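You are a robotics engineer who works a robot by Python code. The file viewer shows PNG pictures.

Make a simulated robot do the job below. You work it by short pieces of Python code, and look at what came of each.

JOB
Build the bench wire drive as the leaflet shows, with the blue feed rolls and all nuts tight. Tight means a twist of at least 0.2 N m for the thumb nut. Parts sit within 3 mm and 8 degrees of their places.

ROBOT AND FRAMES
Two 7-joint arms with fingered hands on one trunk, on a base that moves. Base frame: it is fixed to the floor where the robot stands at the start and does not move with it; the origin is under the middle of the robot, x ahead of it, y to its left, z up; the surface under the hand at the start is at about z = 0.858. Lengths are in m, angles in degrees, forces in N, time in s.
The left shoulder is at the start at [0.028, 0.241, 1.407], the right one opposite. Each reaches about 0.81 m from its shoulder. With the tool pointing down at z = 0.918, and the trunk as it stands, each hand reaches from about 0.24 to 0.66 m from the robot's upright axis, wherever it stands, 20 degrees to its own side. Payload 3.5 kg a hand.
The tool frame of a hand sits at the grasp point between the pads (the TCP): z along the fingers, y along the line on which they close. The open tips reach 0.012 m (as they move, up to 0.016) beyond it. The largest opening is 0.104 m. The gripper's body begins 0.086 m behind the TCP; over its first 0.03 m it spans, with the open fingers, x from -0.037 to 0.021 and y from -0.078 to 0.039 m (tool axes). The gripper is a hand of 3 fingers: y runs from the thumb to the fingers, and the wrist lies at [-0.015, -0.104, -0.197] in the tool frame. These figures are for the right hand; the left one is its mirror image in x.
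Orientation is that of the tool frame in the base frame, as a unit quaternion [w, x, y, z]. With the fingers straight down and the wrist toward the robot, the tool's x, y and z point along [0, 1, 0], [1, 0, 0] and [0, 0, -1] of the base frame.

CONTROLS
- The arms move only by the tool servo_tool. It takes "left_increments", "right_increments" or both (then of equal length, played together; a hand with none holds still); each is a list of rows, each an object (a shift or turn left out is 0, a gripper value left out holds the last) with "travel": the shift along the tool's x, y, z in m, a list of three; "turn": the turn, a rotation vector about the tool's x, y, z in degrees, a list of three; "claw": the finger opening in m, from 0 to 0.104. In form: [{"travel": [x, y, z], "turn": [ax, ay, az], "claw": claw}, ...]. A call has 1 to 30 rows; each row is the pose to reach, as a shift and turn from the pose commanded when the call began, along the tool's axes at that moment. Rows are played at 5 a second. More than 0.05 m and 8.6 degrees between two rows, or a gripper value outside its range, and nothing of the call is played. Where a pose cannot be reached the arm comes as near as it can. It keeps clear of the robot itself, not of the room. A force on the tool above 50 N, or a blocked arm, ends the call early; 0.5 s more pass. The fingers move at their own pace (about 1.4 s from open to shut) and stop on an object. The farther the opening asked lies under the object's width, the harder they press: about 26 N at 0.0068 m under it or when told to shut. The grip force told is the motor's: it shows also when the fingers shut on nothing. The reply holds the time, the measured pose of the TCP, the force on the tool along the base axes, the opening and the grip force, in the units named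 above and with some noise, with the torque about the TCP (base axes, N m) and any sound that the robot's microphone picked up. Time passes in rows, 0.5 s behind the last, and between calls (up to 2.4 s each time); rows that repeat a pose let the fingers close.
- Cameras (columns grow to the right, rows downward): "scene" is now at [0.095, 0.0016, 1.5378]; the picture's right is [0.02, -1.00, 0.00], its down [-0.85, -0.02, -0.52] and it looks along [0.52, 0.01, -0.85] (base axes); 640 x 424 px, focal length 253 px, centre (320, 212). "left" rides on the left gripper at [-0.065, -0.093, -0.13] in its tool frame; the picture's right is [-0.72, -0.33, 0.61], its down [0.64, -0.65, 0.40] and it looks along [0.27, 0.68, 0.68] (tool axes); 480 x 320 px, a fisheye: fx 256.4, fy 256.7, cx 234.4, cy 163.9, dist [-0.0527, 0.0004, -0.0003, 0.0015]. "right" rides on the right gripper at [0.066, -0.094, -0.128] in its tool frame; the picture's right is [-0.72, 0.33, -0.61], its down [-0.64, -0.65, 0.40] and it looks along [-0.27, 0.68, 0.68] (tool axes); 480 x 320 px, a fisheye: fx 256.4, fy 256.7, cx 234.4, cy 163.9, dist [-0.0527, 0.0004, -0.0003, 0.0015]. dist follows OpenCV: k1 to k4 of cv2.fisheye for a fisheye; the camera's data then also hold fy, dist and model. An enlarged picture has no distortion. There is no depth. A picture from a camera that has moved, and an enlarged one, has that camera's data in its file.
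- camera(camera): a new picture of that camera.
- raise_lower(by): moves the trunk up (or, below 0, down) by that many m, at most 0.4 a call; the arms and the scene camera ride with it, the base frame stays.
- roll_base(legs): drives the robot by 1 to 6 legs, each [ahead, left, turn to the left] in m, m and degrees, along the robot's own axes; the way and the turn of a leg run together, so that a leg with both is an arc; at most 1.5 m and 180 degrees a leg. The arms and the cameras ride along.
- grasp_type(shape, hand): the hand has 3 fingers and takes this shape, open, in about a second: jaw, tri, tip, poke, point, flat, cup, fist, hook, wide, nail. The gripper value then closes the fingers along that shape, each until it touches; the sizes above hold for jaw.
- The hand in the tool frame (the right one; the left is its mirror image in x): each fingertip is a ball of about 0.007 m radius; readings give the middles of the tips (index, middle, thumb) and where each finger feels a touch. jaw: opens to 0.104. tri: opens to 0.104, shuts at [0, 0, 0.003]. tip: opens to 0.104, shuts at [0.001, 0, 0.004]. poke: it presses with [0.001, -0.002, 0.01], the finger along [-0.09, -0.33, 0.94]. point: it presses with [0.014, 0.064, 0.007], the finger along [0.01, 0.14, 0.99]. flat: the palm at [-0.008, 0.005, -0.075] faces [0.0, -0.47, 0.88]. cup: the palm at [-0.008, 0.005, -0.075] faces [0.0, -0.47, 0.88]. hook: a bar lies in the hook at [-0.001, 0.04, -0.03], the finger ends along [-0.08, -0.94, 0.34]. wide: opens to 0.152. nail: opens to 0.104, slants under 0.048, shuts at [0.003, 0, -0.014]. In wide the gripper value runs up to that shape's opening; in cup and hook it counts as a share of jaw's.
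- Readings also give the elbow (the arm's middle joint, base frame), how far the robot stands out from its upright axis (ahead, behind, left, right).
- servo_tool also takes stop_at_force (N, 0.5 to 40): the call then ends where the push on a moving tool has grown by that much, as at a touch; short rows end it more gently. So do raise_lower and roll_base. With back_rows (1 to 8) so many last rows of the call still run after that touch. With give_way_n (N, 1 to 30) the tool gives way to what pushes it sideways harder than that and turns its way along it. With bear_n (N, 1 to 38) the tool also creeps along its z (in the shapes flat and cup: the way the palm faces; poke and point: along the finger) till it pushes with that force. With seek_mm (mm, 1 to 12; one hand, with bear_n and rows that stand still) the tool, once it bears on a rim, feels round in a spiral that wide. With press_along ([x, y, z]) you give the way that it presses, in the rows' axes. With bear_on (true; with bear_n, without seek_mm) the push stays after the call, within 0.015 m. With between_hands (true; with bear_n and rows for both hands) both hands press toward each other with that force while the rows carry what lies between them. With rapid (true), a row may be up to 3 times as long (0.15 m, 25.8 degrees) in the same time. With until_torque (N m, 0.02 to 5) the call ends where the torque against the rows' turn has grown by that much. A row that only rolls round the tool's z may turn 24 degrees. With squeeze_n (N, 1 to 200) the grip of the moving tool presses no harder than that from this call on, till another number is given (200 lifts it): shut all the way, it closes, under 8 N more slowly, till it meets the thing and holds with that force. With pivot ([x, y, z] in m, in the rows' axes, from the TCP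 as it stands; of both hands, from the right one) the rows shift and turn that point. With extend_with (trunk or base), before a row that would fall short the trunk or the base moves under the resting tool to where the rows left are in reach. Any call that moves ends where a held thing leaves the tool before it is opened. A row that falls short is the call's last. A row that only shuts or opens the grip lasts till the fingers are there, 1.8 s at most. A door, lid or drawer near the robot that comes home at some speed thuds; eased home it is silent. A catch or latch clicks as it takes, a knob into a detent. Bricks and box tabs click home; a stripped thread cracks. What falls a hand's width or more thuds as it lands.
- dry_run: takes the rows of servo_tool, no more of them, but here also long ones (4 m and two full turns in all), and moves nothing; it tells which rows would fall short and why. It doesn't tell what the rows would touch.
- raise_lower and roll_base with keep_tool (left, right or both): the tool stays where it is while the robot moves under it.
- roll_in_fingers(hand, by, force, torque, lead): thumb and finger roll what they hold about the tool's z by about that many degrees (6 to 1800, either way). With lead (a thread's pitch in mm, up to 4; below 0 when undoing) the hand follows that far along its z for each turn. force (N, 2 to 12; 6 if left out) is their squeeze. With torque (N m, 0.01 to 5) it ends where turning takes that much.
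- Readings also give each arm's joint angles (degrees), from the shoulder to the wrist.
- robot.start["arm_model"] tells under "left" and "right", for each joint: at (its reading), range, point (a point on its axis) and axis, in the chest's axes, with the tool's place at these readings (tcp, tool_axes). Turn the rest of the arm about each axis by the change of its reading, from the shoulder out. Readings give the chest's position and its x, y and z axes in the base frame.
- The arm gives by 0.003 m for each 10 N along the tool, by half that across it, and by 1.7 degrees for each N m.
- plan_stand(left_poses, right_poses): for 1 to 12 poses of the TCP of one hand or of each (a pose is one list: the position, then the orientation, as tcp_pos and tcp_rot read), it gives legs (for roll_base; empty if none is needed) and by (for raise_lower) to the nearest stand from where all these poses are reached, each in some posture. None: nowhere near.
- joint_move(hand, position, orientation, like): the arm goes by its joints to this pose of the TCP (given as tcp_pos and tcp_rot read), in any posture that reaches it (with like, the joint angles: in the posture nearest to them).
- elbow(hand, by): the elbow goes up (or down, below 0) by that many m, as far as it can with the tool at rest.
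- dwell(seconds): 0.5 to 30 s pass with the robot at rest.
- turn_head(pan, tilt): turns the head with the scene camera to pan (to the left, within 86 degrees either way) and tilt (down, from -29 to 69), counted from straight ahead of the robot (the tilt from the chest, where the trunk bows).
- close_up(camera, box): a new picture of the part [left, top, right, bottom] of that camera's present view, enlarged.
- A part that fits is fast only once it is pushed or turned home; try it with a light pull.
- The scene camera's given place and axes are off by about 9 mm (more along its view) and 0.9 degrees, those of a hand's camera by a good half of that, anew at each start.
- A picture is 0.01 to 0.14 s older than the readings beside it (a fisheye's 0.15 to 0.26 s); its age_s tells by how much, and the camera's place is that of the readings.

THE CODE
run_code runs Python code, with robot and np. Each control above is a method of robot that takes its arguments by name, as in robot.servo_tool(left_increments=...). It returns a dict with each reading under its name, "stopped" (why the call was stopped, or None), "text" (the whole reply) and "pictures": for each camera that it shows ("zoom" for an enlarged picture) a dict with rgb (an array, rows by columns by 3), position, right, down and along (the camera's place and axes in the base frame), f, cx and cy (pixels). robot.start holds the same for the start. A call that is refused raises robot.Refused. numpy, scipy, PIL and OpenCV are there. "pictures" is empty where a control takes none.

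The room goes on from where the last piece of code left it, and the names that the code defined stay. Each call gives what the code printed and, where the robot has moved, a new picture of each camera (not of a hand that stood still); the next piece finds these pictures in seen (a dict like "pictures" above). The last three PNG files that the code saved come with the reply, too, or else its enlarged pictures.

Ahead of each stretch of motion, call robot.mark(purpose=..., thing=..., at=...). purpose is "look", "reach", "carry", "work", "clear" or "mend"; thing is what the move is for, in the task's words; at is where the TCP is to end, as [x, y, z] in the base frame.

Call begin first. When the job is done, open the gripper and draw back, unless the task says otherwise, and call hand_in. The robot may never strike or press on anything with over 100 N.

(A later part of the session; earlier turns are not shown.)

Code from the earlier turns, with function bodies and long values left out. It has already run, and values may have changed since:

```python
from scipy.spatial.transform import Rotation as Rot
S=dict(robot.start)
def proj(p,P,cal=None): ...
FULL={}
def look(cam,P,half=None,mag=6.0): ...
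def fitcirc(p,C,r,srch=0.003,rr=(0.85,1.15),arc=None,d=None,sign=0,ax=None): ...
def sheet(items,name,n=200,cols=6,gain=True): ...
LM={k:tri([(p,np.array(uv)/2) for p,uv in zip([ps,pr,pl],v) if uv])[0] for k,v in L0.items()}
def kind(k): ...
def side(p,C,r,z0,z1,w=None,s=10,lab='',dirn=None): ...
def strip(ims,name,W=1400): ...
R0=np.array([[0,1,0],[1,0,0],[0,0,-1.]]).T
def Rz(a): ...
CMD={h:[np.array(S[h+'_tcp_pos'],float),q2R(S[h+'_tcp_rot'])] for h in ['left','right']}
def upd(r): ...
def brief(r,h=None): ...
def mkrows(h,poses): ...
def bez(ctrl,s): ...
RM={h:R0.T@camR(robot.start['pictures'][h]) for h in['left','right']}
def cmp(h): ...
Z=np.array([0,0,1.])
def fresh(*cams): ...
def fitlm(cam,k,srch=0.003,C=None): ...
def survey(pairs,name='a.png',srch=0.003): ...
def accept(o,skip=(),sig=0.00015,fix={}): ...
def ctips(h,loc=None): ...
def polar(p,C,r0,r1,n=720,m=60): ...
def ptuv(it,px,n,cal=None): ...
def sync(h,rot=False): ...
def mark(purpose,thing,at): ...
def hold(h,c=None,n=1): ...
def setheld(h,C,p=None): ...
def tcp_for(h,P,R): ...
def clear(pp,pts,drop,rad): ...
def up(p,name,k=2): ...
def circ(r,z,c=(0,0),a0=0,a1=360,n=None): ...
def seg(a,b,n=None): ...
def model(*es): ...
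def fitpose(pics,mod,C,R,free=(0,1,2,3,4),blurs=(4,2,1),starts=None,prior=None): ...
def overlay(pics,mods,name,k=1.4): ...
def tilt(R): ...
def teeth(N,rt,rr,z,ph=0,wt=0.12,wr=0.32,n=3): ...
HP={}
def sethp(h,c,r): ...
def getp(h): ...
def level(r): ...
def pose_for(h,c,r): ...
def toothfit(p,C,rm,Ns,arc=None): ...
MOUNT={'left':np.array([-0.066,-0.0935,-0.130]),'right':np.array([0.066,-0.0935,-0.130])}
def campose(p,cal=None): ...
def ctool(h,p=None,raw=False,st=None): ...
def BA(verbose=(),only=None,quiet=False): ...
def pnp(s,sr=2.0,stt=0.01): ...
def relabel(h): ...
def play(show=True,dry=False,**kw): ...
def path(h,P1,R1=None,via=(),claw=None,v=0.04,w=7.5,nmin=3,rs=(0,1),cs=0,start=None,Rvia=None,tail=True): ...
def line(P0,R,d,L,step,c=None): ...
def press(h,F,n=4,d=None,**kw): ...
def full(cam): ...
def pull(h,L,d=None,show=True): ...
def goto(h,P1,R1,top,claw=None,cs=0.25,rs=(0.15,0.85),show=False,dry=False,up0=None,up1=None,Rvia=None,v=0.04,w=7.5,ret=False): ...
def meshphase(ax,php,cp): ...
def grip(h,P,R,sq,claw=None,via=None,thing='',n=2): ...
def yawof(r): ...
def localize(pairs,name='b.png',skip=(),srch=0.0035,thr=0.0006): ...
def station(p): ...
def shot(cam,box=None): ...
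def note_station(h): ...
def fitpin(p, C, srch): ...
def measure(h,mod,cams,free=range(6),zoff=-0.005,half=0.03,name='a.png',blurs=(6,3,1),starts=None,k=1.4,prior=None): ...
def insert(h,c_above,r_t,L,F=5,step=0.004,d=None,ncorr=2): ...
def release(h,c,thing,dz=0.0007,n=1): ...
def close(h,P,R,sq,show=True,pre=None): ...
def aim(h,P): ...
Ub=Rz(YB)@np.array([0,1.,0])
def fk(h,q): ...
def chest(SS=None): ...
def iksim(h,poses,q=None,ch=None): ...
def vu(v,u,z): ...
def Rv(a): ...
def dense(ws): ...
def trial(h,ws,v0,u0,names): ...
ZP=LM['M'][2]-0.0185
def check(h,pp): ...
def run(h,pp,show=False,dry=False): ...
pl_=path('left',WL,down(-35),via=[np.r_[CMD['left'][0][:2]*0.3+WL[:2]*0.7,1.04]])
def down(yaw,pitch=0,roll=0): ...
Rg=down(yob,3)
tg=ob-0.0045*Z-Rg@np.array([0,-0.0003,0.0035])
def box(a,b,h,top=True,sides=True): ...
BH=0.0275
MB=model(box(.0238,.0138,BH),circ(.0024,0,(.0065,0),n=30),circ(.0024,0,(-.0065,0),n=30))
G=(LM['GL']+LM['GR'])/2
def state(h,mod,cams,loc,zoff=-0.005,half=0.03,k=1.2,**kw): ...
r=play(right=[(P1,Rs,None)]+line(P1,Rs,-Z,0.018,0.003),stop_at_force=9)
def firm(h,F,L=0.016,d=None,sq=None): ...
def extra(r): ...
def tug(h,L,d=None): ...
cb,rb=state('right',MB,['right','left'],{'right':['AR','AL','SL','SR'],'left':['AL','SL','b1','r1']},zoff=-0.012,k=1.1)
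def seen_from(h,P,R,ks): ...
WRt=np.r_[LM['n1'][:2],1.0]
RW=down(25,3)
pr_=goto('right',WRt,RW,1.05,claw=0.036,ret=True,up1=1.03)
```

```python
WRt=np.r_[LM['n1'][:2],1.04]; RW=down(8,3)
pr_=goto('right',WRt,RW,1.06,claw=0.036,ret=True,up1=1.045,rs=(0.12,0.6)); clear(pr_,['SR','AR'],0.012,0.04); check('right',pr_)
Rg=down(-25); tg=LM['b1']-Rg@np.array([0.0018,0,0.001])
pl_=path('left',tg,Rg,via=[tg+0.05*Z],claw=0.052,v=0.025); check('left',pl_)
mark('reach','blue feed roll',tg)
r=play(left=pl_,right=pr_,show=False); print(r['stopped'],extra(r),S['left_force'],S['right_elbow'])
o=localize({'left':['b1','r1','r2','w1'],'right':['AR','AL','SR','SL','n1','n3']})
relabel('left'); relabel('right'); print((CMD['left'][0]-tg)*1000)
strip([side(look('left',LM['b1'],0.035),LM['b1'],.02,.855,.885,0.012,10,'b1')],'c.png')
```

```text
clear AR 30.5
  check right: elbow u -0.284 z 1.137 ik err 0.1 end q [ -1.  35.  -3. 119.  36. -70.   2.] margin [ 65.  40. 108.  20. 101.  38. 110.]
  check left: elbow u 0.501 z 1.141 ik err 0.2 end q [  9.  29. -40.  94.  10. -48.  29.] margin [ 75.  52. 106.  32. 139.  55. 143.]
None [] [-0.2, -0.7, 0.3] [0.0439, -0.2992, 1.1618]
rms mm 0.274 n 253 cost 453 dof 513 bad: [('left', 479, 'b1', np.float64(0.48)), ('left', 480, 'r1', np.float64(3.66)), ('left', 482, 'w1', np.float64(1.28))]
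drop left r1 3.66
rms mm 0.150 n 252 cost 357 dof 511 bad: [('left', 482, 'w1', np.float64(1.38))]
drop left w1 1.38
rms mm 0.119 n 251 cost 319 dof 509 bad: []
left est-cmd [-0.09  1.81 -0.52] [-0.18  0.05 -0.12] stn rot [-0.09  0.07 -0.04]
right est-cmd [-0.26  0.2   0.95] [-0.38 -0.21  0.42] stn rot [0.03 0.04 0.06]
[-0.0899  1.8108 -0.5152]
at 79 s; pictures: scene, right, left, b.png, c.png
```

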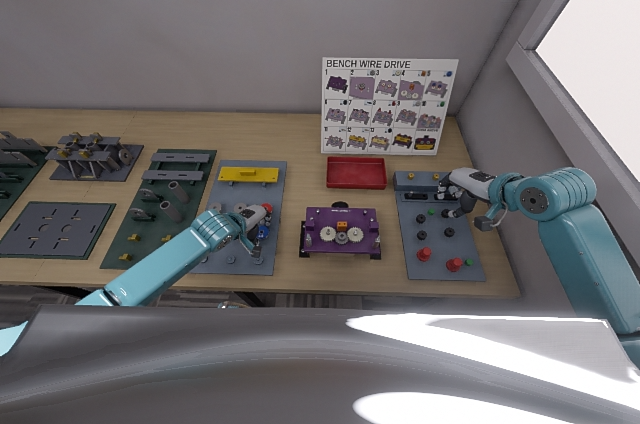

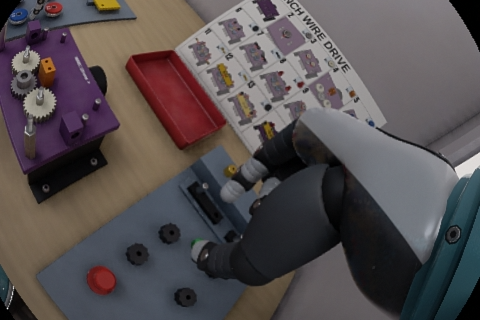

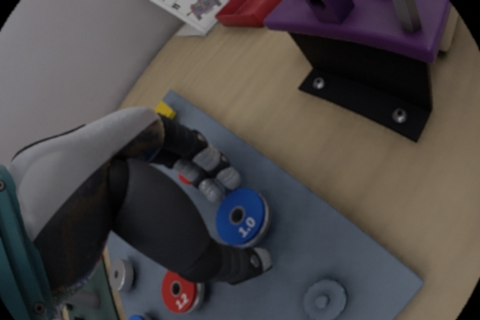

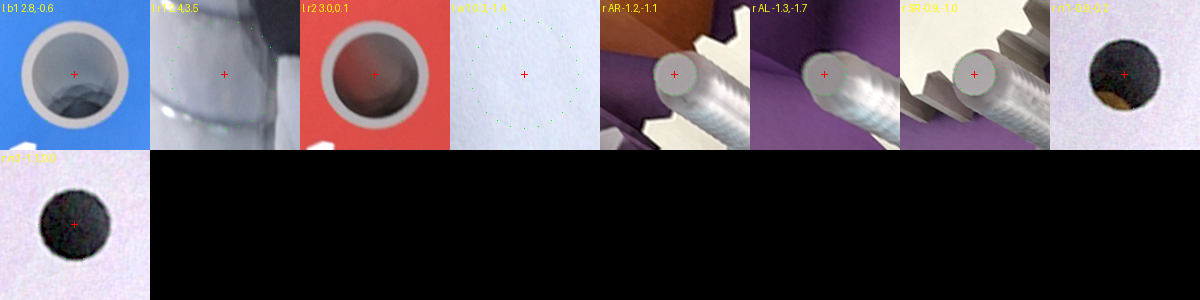

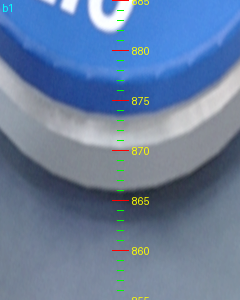

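```python
Rg=down(-25); tg=LM['b1']-Rg@np.array([0.0018,0,0.001])
close('left',tg,Rg,8)
RH=0.012
MR=model(circ(.00525,0,n=50),circ(.0066,0,n=60),circ(.0195,0,n=160))
def rimprior(h,c,tg,Rg,roll=2.0):
    HP[h]=(Rg.T@(c-tg)+np.array([0,-0.0008,-0.0005]),Rg.T@Rz(yawof(Rg@R0.T))@Rot.from_euler('x',-roll,degrees=True).as_matrix())
rimprior('left',LM['b1'],tg,Rg)
P1,R1=pose_for('left',LM['AL']+(RH+0.004)*Z,Rz(-10))
pp=goto('left',aim('left',P1),R1,1.05,ret=True); clear(pp,['SL'],0.012,0.04)
mark('carry','blue feed roll',P1-0.028*Z); run('left',pp)
o=localize({'left':['AR','SR','RR','n1','n3'],'right':['AR','SR','n1','n3']})
relabel('left')
cr,rr_=measure('left',MR,['left','right'],free=range(5))
print('off',((cr-RH*rr_[:,2]-LM['AL'])*1000).round(2))
```

```text
grip 0.0328 6.2 F [0.5, 0.9, 0.9] tips [[-0.006, 0.0233, 0.0033], [0.0105, 0.0229, 0.0048], [0.0, -0.0251, 0.0031]] touch [[-0.0044, 0.0191, 0.0042], [0.0086, 0.018, 0.0043], [0.0003, -0.0203, 0.0025]] None
clear SL 38.2
  check left: elbow u 0.353 z 1.123 ik err 0.2 end q [ 18.   2. -56.  97. -17. -86.  55.] margin [ 75.  25.  91.  23. 147.  21. 117.]
left 15 rows t 83.6 [0.4411, 0.037, 0.9702] F [-0.2, -0.7, -0.9] open 0.032 8.4 ['stops so far: 1']
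rms mm 0.118 n 260 cost 326 dof 530 bad: []
left est-cmd [ 1.07 -2.65 -0.35] [ 0.29 -0.18  0.07] stn rot [-0.02  0.05 -0.01]
right est-cmd [-0.13 -0.17 -0.4 ] [-0.02  0.02  0.02] stn rot [0.02 0.03 0.04]
part [0.4404 0.0393 0.9694] moved in hand [-1.25 -0.02 -0.14] tilt [-0.74 -3.31] yaw -9.94 score 6.08
in hand [ 1.56 -2.03  0.63] tilt (np.float64(-0.04), np.float64(-1.07))
off [ 0.31 -0.85  3.54]
at 84 s; pictures: scene, left, b.png, a.png
```

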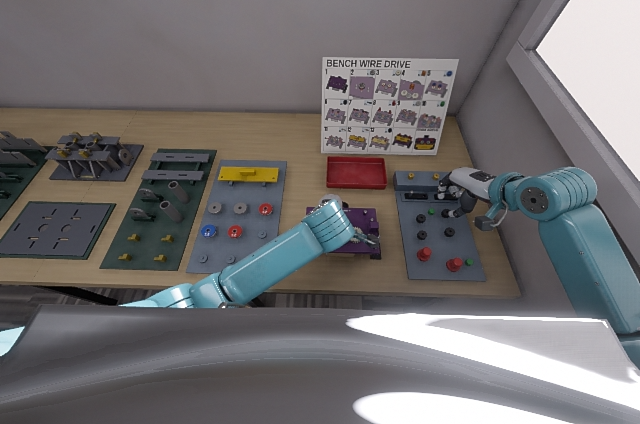

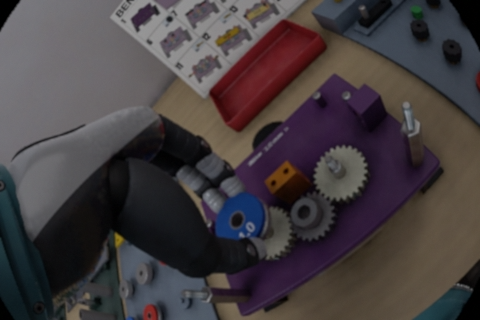

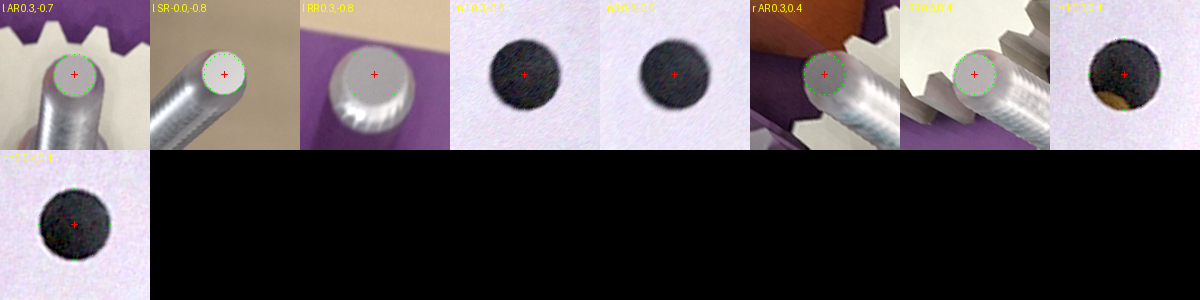

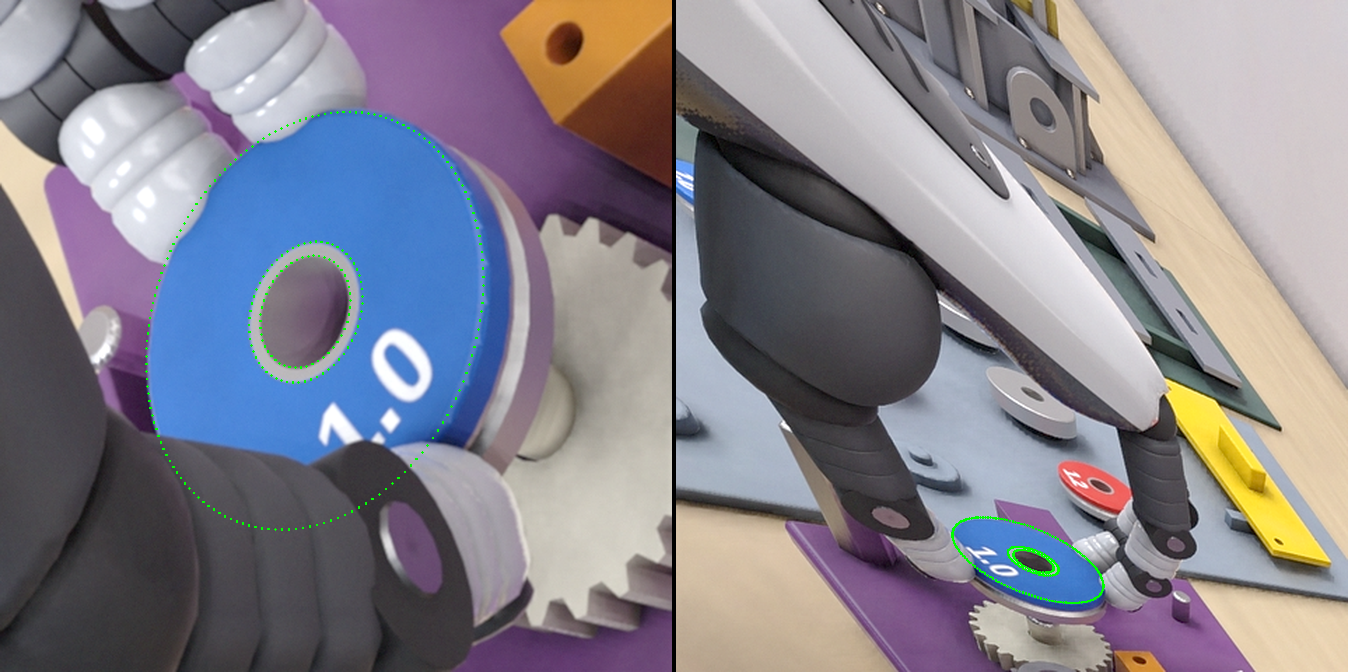

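```python
insert('left',LM['AL']+(RH+0.0015)*Z,level(rr_),LM['AL'][2]+0.0015-ZP-0.010+0.005)
full('right'); cr,rr_=getp('left'); print('above gear',(cr[2]-RH-0.010-ZP)*1000)
overlay([look('left',cr,0.04),look('right',cr,0.03)],[(MR,cr,rr_)],'a.png')
```

```text
t 86.4 tcp [0.442, 0.0387, 0.943] F [0.6, -0.5, 1.0] T [0.01, -0.03, 0.0] part [0.4397 0.0412 0.9419] | stopped in row 10 (left hand): the force on the tool changed by as much as was asked; the commanded pose now lies on the row's line, as far along as the tool got of 10 []
above gear 0.3423810400062788
at 86 s; pictures: scene, left, a.png
```

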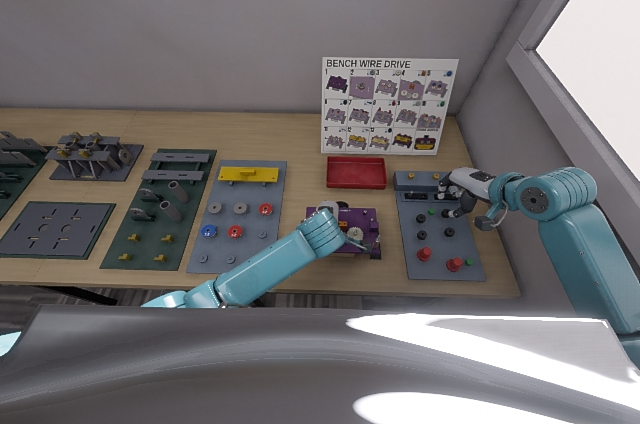

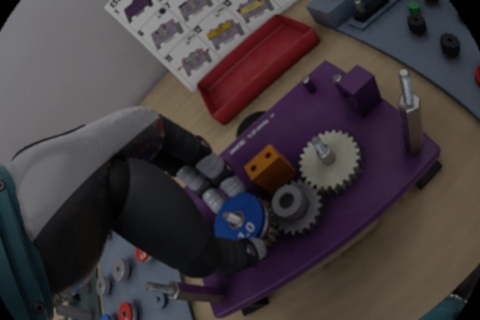

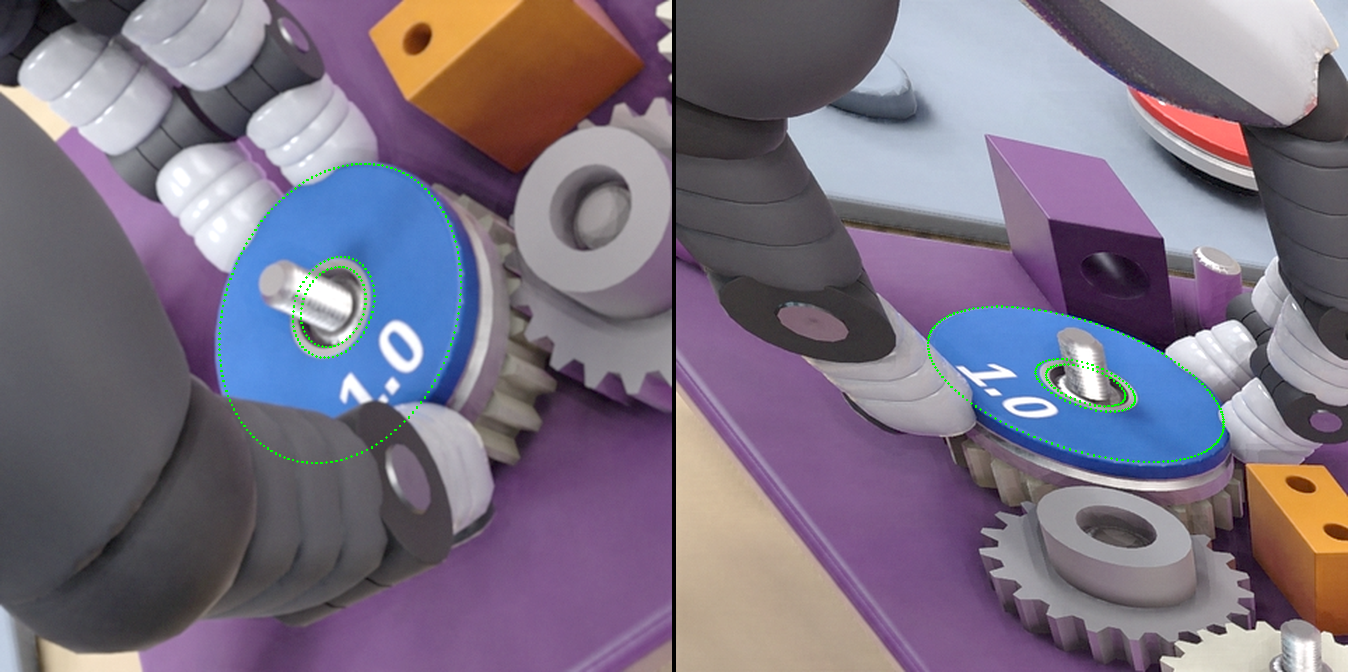

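```python
release('left',0.046,'blue feed roll',n=2)
Rg=down(-15); tg=LM['b2']-Rg@np.array([0.0018,0,0.001])
pp=goto('left',aim('left',tg),Rg,1.06,claw=0.053,ret=True,up1=1.0); clear(pp,['SL'],0.012,0.04)
mark('reach','blue feed roll',tg); run('left',pp)
o=localize({'left':['b2','r2','r1','w1','gh1']}); relabel('left'); print((CMD['left'][0]-tg)*1000)
```

```text
released [0.4419, 0.0387, 0.943] [0.1, -0.2, -0.5] 0.0452 None
clear SL 24.6
  check left: elbow u 0.359 z 1.119 ik err 0.2 end q [  3.  43. -29.  91.  24. -38.  26.] margin [ 67.  26.  92.  22. 139.  22. 115.]
left 20 rows t 91.8 [0.5218, 0.3784, 0.8774] F [0.6, 1.2, 0.4] open 0.0509 0.2 ['stops so far: 1']
rms mm 0.118 n 265 cost 346 dof 543 bad: []
left est-cmd [-1.02  1.31  0.08] [0.01 0.45 0.07] stn rot [-0.02 -0.04  0.02]
[-1.5123 -0.7353  0.0753]
at 92 s; pictures: scene, left, b.png
```

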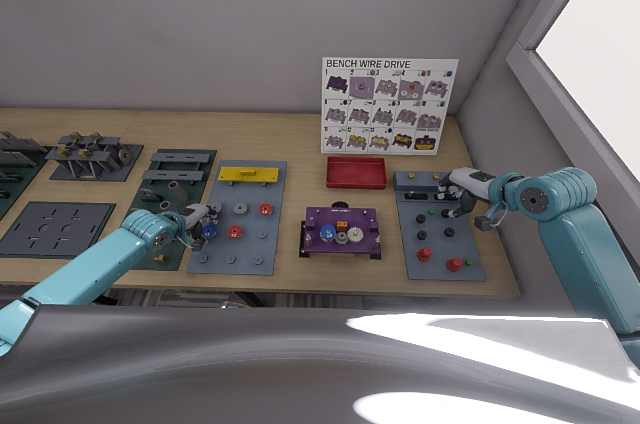

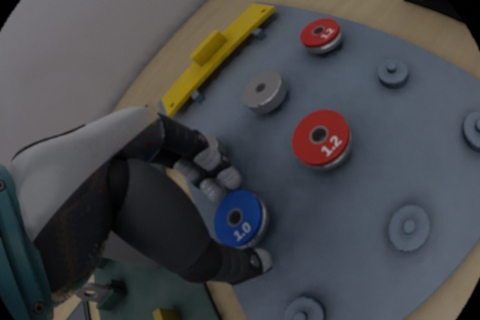

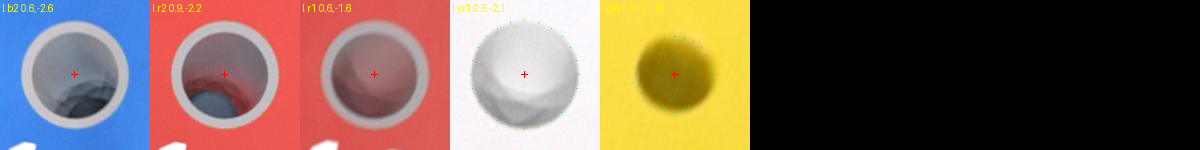

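```python
close('left',tg,Rg,8)
rimprior('left',LM['b2'],tg,Rg,roll=0); HP['left']=(np.array([0.0016,-0.0018,0.0005]),HP['left'][1])
P1,R1=pose_for('left',LM['AR']+(RH+0.004)*Z,Rz(-22))
pp=goto('left',aim('left',P1),R1,1.05,ret=True); clear(pp,['SL','AL'],0.012,0.04)
mark('carry','blue feed roll',P1-0.028*Z); run('left',pp)
o=localize({'left':['SR','RR','n1','n3','k1'],'right':['SR','RR','n1','n3']})
relabel('left')
cr,rr_=measure('left',MR,['left','right'],free=range(5))
print('off',((cr-RH*rr_[:,2]-LM['AR'])*1000).round(2))
```

```text
grip 0.0337 8.0 F [-0.2, -0.2, 0.0] tips [[-0.006, 0.023, 0.0042], [0.0107, 0.0231, 0.0039], [0.0004, -0.0261, 0.003]] touch [[-0.0051, 0.0177, 0.004], [0.0089, 0.0181, 0.0044], [0.0004, -0.0209, 0.0025]] None
clear SL 42.4
clear AL 61.3
  check left: elbow u 0.322 z 1.133 ik err 0.2 end q [ 23.  -4. -61.  88. -11. -78.  51.] margin [ 67.  19.  86.  20. 136.  24. 121.]
left 23 rows t 98.1 [0.431, -0.0305, 0.9684] F [0.2, -0.5, -1.2] open 0.0326 7.9 ['stops so far: 1']
rms mm 0.118 n 274 cost 364 dof 564 bad: []
left est-cmd [ 0.44 -1.69 -1.31] [-0.04 -0.2   0.16] stn rot [0.06 0.13 0.06]
right est-cmd [-0.21 -0.12 -0.55] [-0.02  0.01  0.01] stn rot [0.02 0.04 0.05]
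part [ 0.4296 -0.0294  0.9693] moved in hand [0.39 0.21 0.74] tilt [ 0.43 -0.3 ] yaw -21.84 score 6.04
in hand [ 1.94 -1.52 -0.24] tilt (np.float64(0.71), np.float64(-0.08))
off [1.3  1.05 3.42]
at 98 s; pictures: scene, left, b.png, a.png
```

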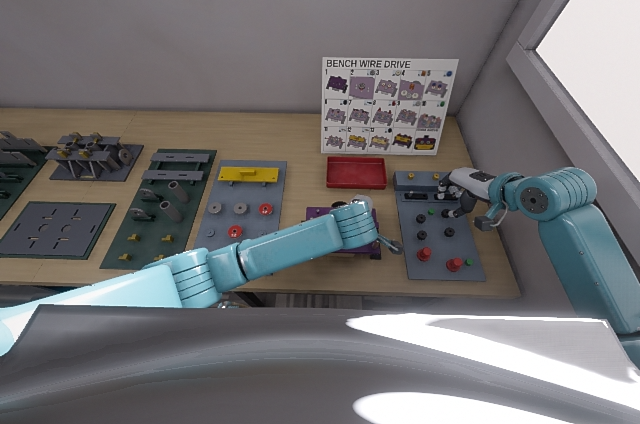

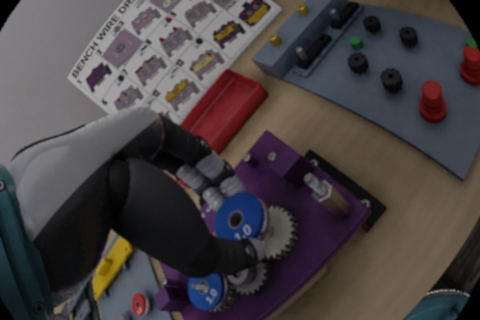

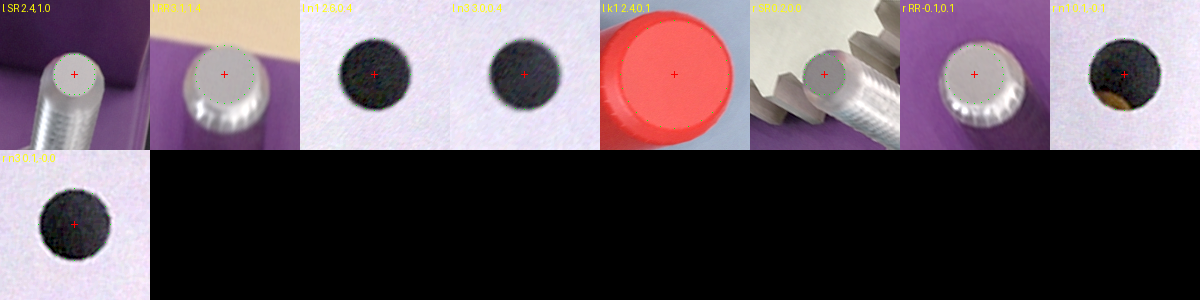

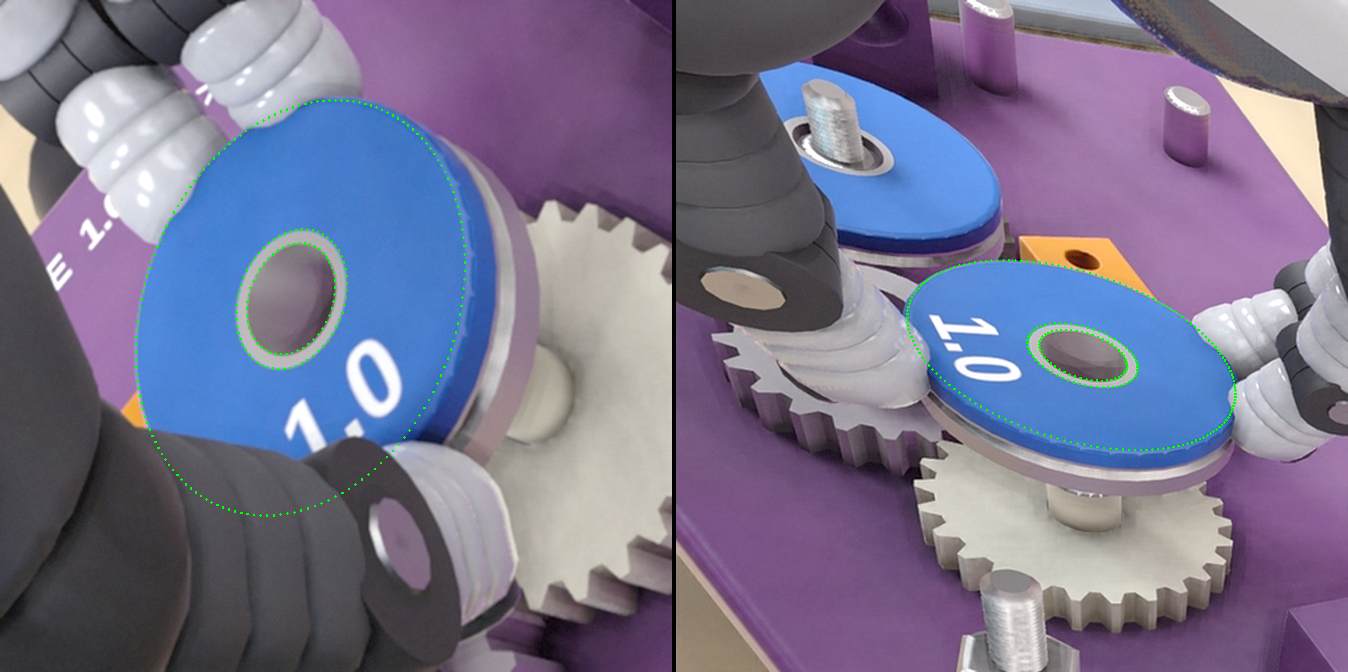

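```python
insert('left',LM['AR']+(RH+0.0015)*Z,level(rr_),LM['AR'][2]+0.0015-ZP-0.010+0.005)
full('right'); cr,rr_=getp('left'); print('above gear',(cr[2]-RH-0.010-ZP)*1000)
overlay([look('left',cr,0.04),look('right',cr,0.03)],[(MR,cr,rr_)],'a.png')
pn=look('left',LM['n1']-0.01*Z,0.02); pn2=look('right',LM['n1'],0.02)
sheet([(pn2,LM['n1'],[.0033,.0115,.0135],0.018,'n1')],'b.png',n=500,cols=1)
strip([side(pn,LM['n1'],.013,.85,.885,0.016,12,'r13'),side(pn,LM['n1'],.009,.85,.885,0.016,12,'r9'),side(pn,LM['n1'],0,.84,.895,0.018,12,'r0')],'c.png')
```

```text
t 100.8 tcp [0.4291, -0.0321, 0.942] F [2.3, -0.2, -0.1] T [0.02, -0.01, 0.0] part [ 0.428  -0.0299  0.9419] | stopped in row 10 (left hand): the force on the tool changed by as much as was asked; the commanded pose now lies on the row's line, as far along as the tool got of 10 []
above gear 0.35381451445537504
at 101 s; pictures: scene, left, a.png, b.png, c.png
```

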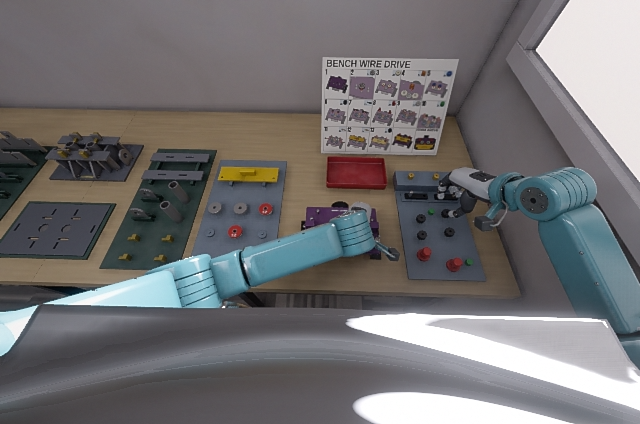

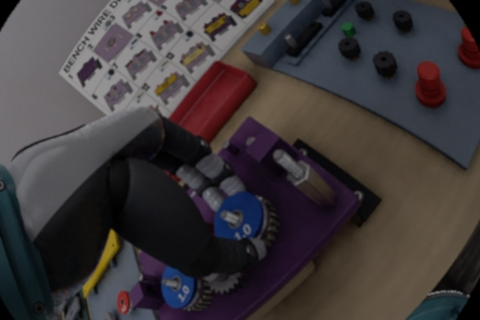

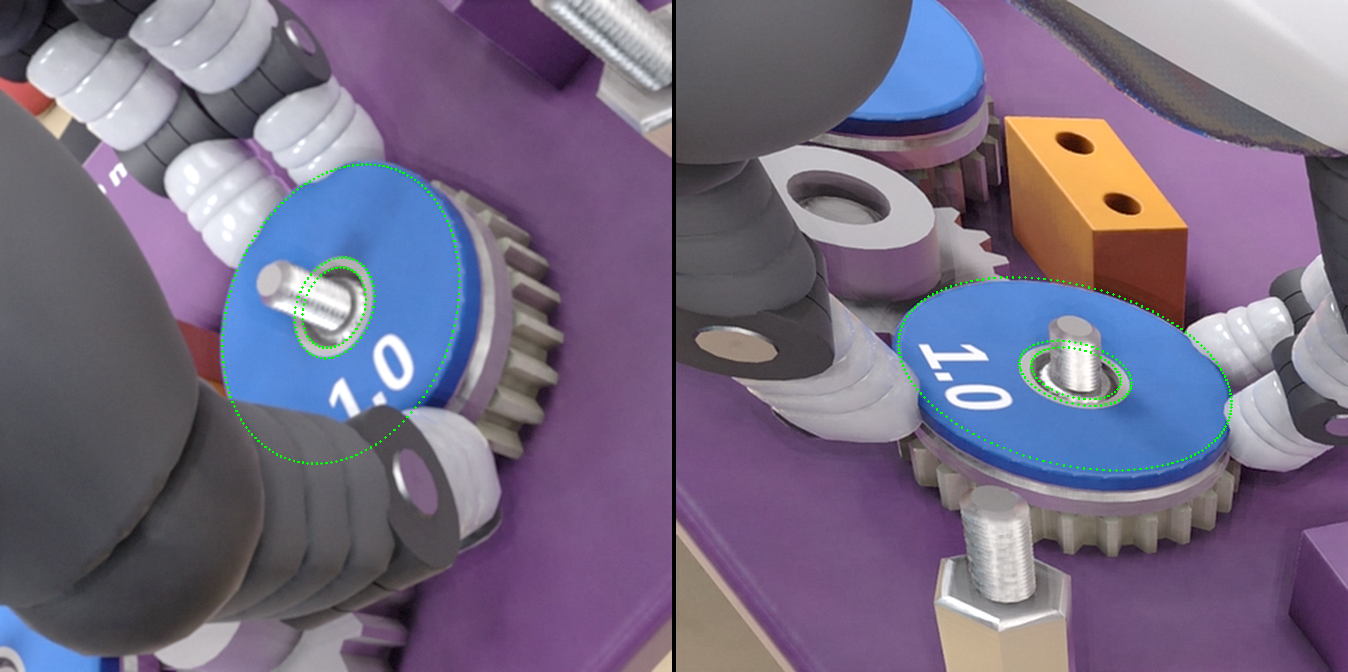

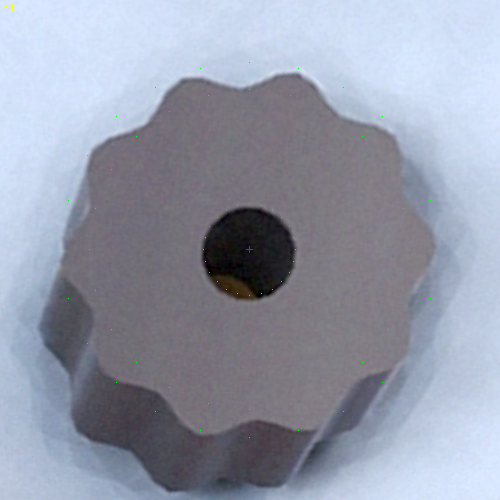

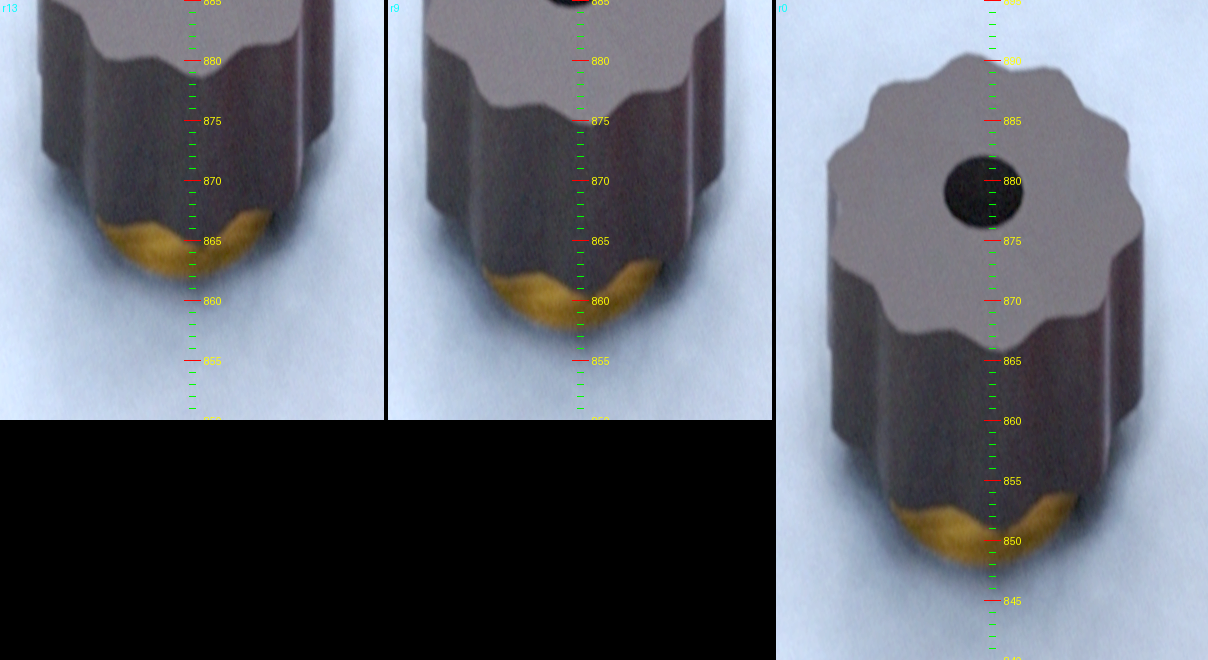

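```python
release('left',0.046,'blue feed roll',n=2)
WL=np.array([0.525,0.245,1.0]); RWL=down(-55); print(seen_from('left',WL,RWL,['AL','AR','SR','SL','RL','RR','r1']))
pl_=goto('left',WL,RWL,1.06,claw=0.052,ret=True,up1=1.04); clear(pl_,['SL','AL'],0.012,0.04); check('left',pl_)
NH=0.022
def nutgrasp(k,yaw): 
    Rg=down(yaw,1); return LM[k]-0.006*Z-Rg@np.array([0,-0.0004,0.0035]),Rg
tg,Rg=nutgrasp('n1',0)
pr_=path('right',tg,Rg,via=[tg+0.08*Z],claw=0.038,v=0.022); check('right',pr_)
mark('reach','thumb nut',tg)
r=play(left=pl_,right=pr_,show=False); print(r['stopped'],extra(r),S['right_force'],S['right_elbow'])
o=localize({'left':['AL','AR','SR','SL','r1'],'right':['n1','n3','c1','k1','z1'],'scene':['AL','AR','SL','SR','r2']})
relabel('left'); relabel('right'); print((CMD['right'][0]-tg)*1000)
```

```text
released [0.429, -0.0322, 0.942] [0.8, 0.7, 0.2] 0.0445 None
{'AL': [349.0, 34.0], 'AR': [347.0, 3.0], 'SR': [355.0, -35.0], 'SL': [368.0, 35.0], 'RL': [301.0, 73.0], 'RR': [310.0, 13.0], 'r1': [271.0, 219.0]}
clear AL 65.1
  check left: elbow u 0.335 z 1.146 ik err 0.2 end q [ 34.  50. -55. 104.  56. -48.  -3.] margin [ 95.  22.  77.  28. 108.  27. 111.]
  check right: elbow u -0.286 z 1.127 ik err 0.1 end q [ -3.  23.  -9.  92.  22. -46.  -0.] margin [ 62.  46. 138.  25. 129.  46. 170.]
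None [] [0.3, 0.3, 0.6] [0.0399, -0.2388, 1.1277]
rms mm 0.224 n 287 cost 493 dof 596 bad: [('right', 540, 'n3', np.float64(2.71)), ('right', 541, 'c1', np.float64(1.76))]
drop right n3 2.71
rms mm 0.154 n 286 cost 427 dof 594 bad: [('right', 541, 'c1', np.float64(1.69))]
drop right c1 1.69
rms mm 0.117 n 285 cost 387 dof 592 bad: []
left est-cmd [-0.64  0.33 -0.43] [-0.49  0.1  -0.4 ] stn rot [-0.03  0.2   0.02]
right est-cmd [-0.43 -0.26 -0.52] [-0.05 -0.17  0.1 ] stn rot [ 0.06  0.04 -0.02]
[-0.4257 -0.2623 -0.5155]
at 106 s; pictures: scene, right, left, b.png
```

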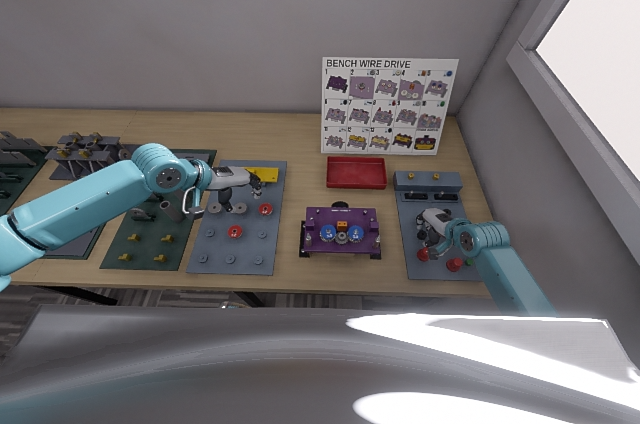

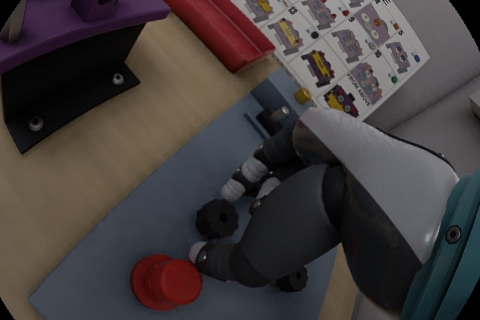

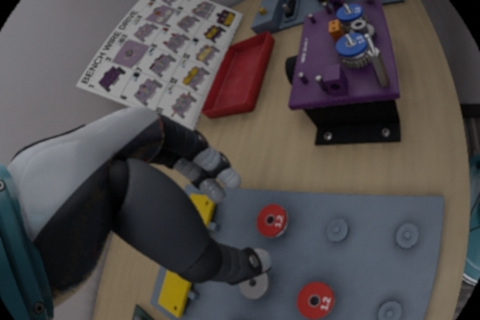

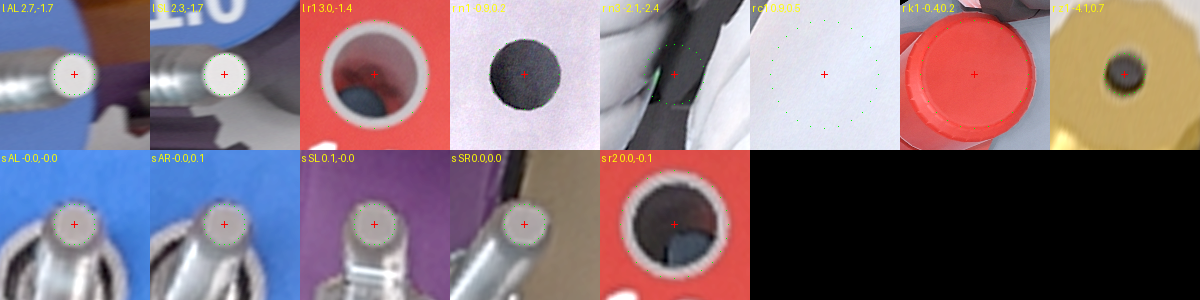

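```python
def lobes(z,N=10,r0=0.01245,a=0.00075,ph=18,n=120):
    t=np.linspace(0,2*np.pi,n,endpoint=False); f=lambda t: np.stack([(r0+a*np.cos(N*(t-np.radians(ph))))*np.cos(t),(r0+a*np.cos(N*(t-np.radians(ph))))*np.sin(t),z+0*t],1)
    P=f(t); T=f(t+1e-4)-P; return P,T/np.linalg.norm(T,axis=1)[:,None]
MN=model(circ(.0033,0,n=60),lobes(0),lobes(-.014,n=80),circ(.009,-NH,n=50))
close('right',tg,Rg,6)
full('right'); full('scene'); HP['right']=(Rg.T@(LM['n1']-tg),Rg.T@Rz(0))
localize({'right':['k1','z1']}); 
cn,rn=measure('right',MN,['right','scene'],zoff=-0.01,half=0.022,blurs=(4,2,1),name='c.png')
P1,R1=pose_for('right',LM['AL']+(NH+0.004)*Z,Rz(30)@level(rn))
pp=goto('right',aim('right',P1),R1,1.065,ret=True,rs=(0.35,0.85)); clear(pp,['SR','AR'],0.02,0.04)
mark('carry','thumb nut',P1-0.005*Z); run('right',pp)
o=localize({'right':['AR','SL','SR','r2','r1'],'left':['SL','r1','r2'],'scene':['SL','r1','r2','w2']})
relabel('right')
cn,rn=measure('right',MN,['right','scene'],zoff=-0.01,half=0.022)
print('off',((cn-NH*rn[:,2]-LM['AL'])*1000).round(2))
```

```text
grip 0.0218 2.3 F [0.2, 0.3, -0.1] tips [[0.0004, 0.0176, 0.0041], [-0.0087, -0.0036, -0.0474], [0.0011, -0.0213, 0.0018]] touch [[-0.0003, 0.0121, 0.004], None, [0.0014, -0.0147, 0.0036]] None
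rms mm 0.116 n 287 cost 391 dof 599 bad: []
right est-cmd [ 0.24 -0.49 -0.06] [-0.02  0.32  0.11] stn rot [ 0.   -0.01 -0.01]
part [ 0.4229 -0.2336  0.8809] moved in hand [-2.11  1.34  1.76] tilt [-0.53 -0.02] yaw 2.58 score 5.41
in hand [ 1.34 -2.38 -4.28] tilt (np.float64(0.15), np.float64(-0.03))
clear AR 70.6
  check right: elbow u -0.251 z 1.116 ik err 0.2 end q [ 13.  10. -39. 105.  13. -70.   3.] margin [ 63.  30. 108.  18. 141.  27. 157.]
right 19 rows t 110.4 [0.4437, 0.0387, 0.977] F [0.9, 0.3, -1.1] open 0.0227 6.5 ['stops so far: 1']
rms mm 0.116 n 298 cost 411 dof 624 bad: []
right est-cmd [ 0.07 -0.12  1.48] [-0.01  0.21  0.01] stn rot [ 0.08 -0.04 -0.03]
left est-cmd [ 0.08 -0.47 -0.89] [ 0.08 -0.09  0.17] stn rot [-0.01  0.19 -0.  ]
part [0.4398 0.0386 0.9816] moved in hand [-0.36 -0.38  0.26] tilt [-0.01 -0.15] yaw 31.14 score 4.37
in hand [ 1.19 -2.88 -4.55] tilt (np.float64(-0.12), np.float64(-0.06))
off [-0.37 -2.09  5.75]
at 110 s; pictures: scene, right, c.png, b.png, a.png
```

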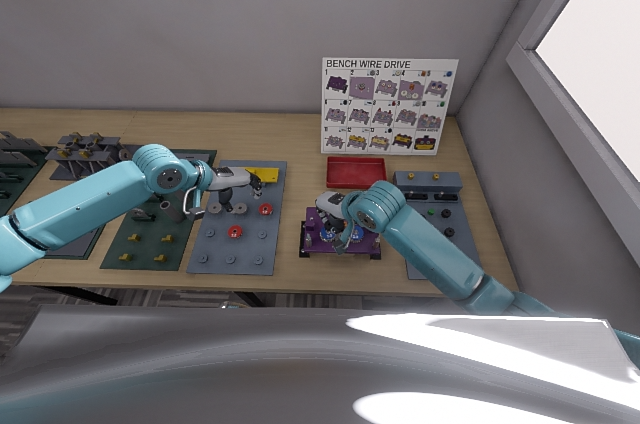

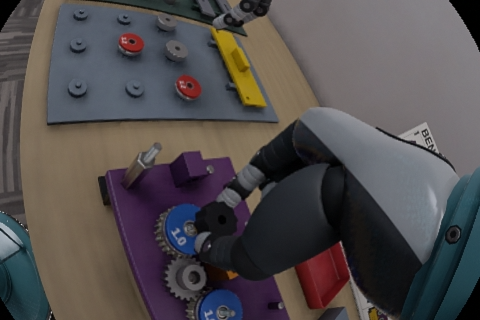

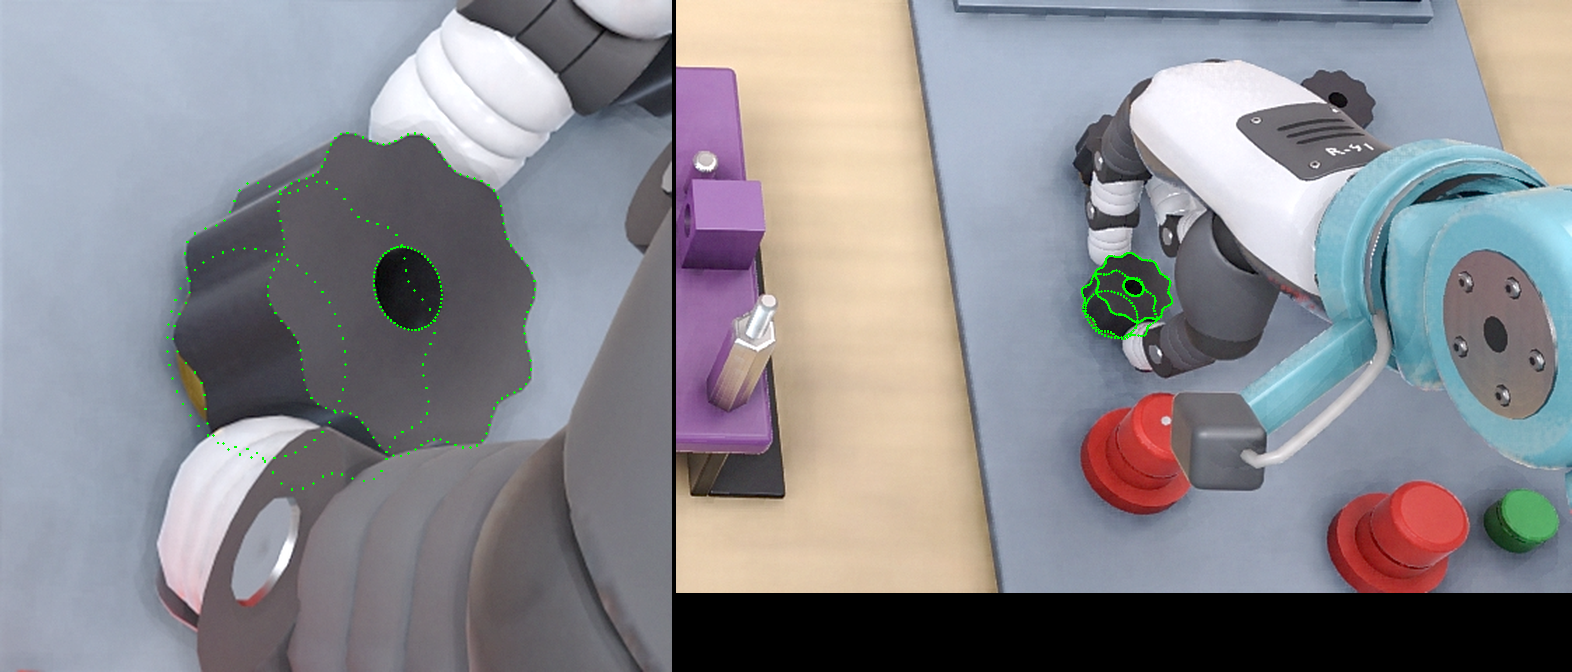

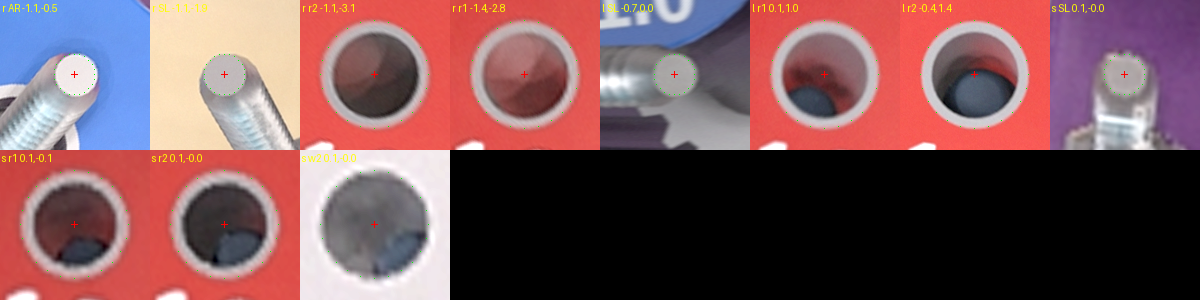

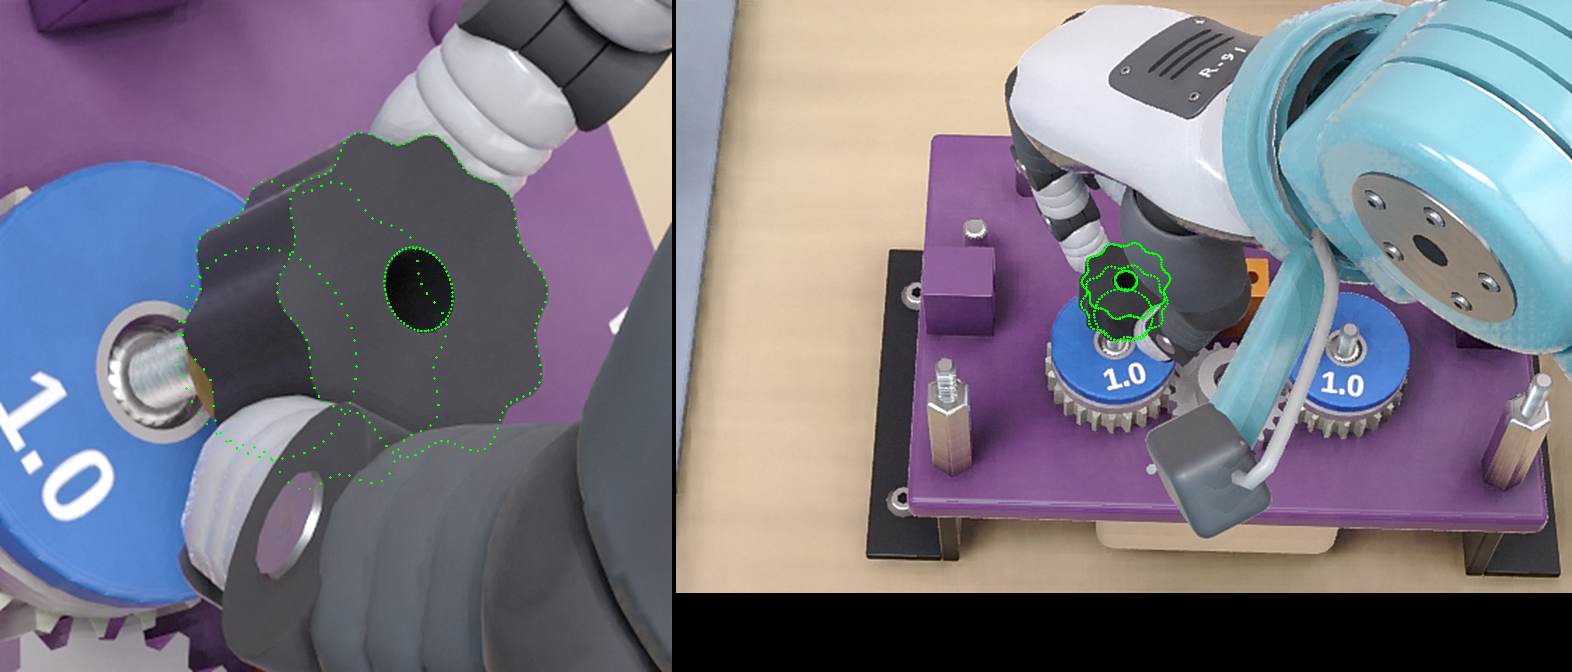

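```python
best=[]
for r0_ in(.0123,.0125,.0127,.0129):
    c_,r_,s=fitpose([pn2],model(lobes(0,r0=r0_)),LM['n1'],Rz(0),free=[0,1,5],blurs=(2,1)); best.append((r0_,round(s,3),((c_-LM['n1'])*1000).round(2)))
print(best)
print(fitcirc(pn2,LM['n1'],.0033,srch=0.0005,sign=-1,d=0.0002)[1], proj(FULL['left'],cn), proj(FULL['left'],LM['AL']))
pl2=look('left',cn-0.015*Z,0.02); overlay([pl2],[(MN,cn,rn)],'a.png',2)
```

```text
[(0.0123, np.float64(1.84), array([0.15, 0.11, 0.  ])), (0.0125, np.float64(2.246), array([-0.26,  0.18,  0.  ])), (0.0127, np.float64(2.737), array([-0.28,  0.08,  0.  ])), (0.0129, np.float64(2.299), array([-0.34, -0.01,  0.  ]))]
0.0033514906171532056 [337.6844  14.8889] [347.531   34.6365]
at 110 s; pictures: a.png
```

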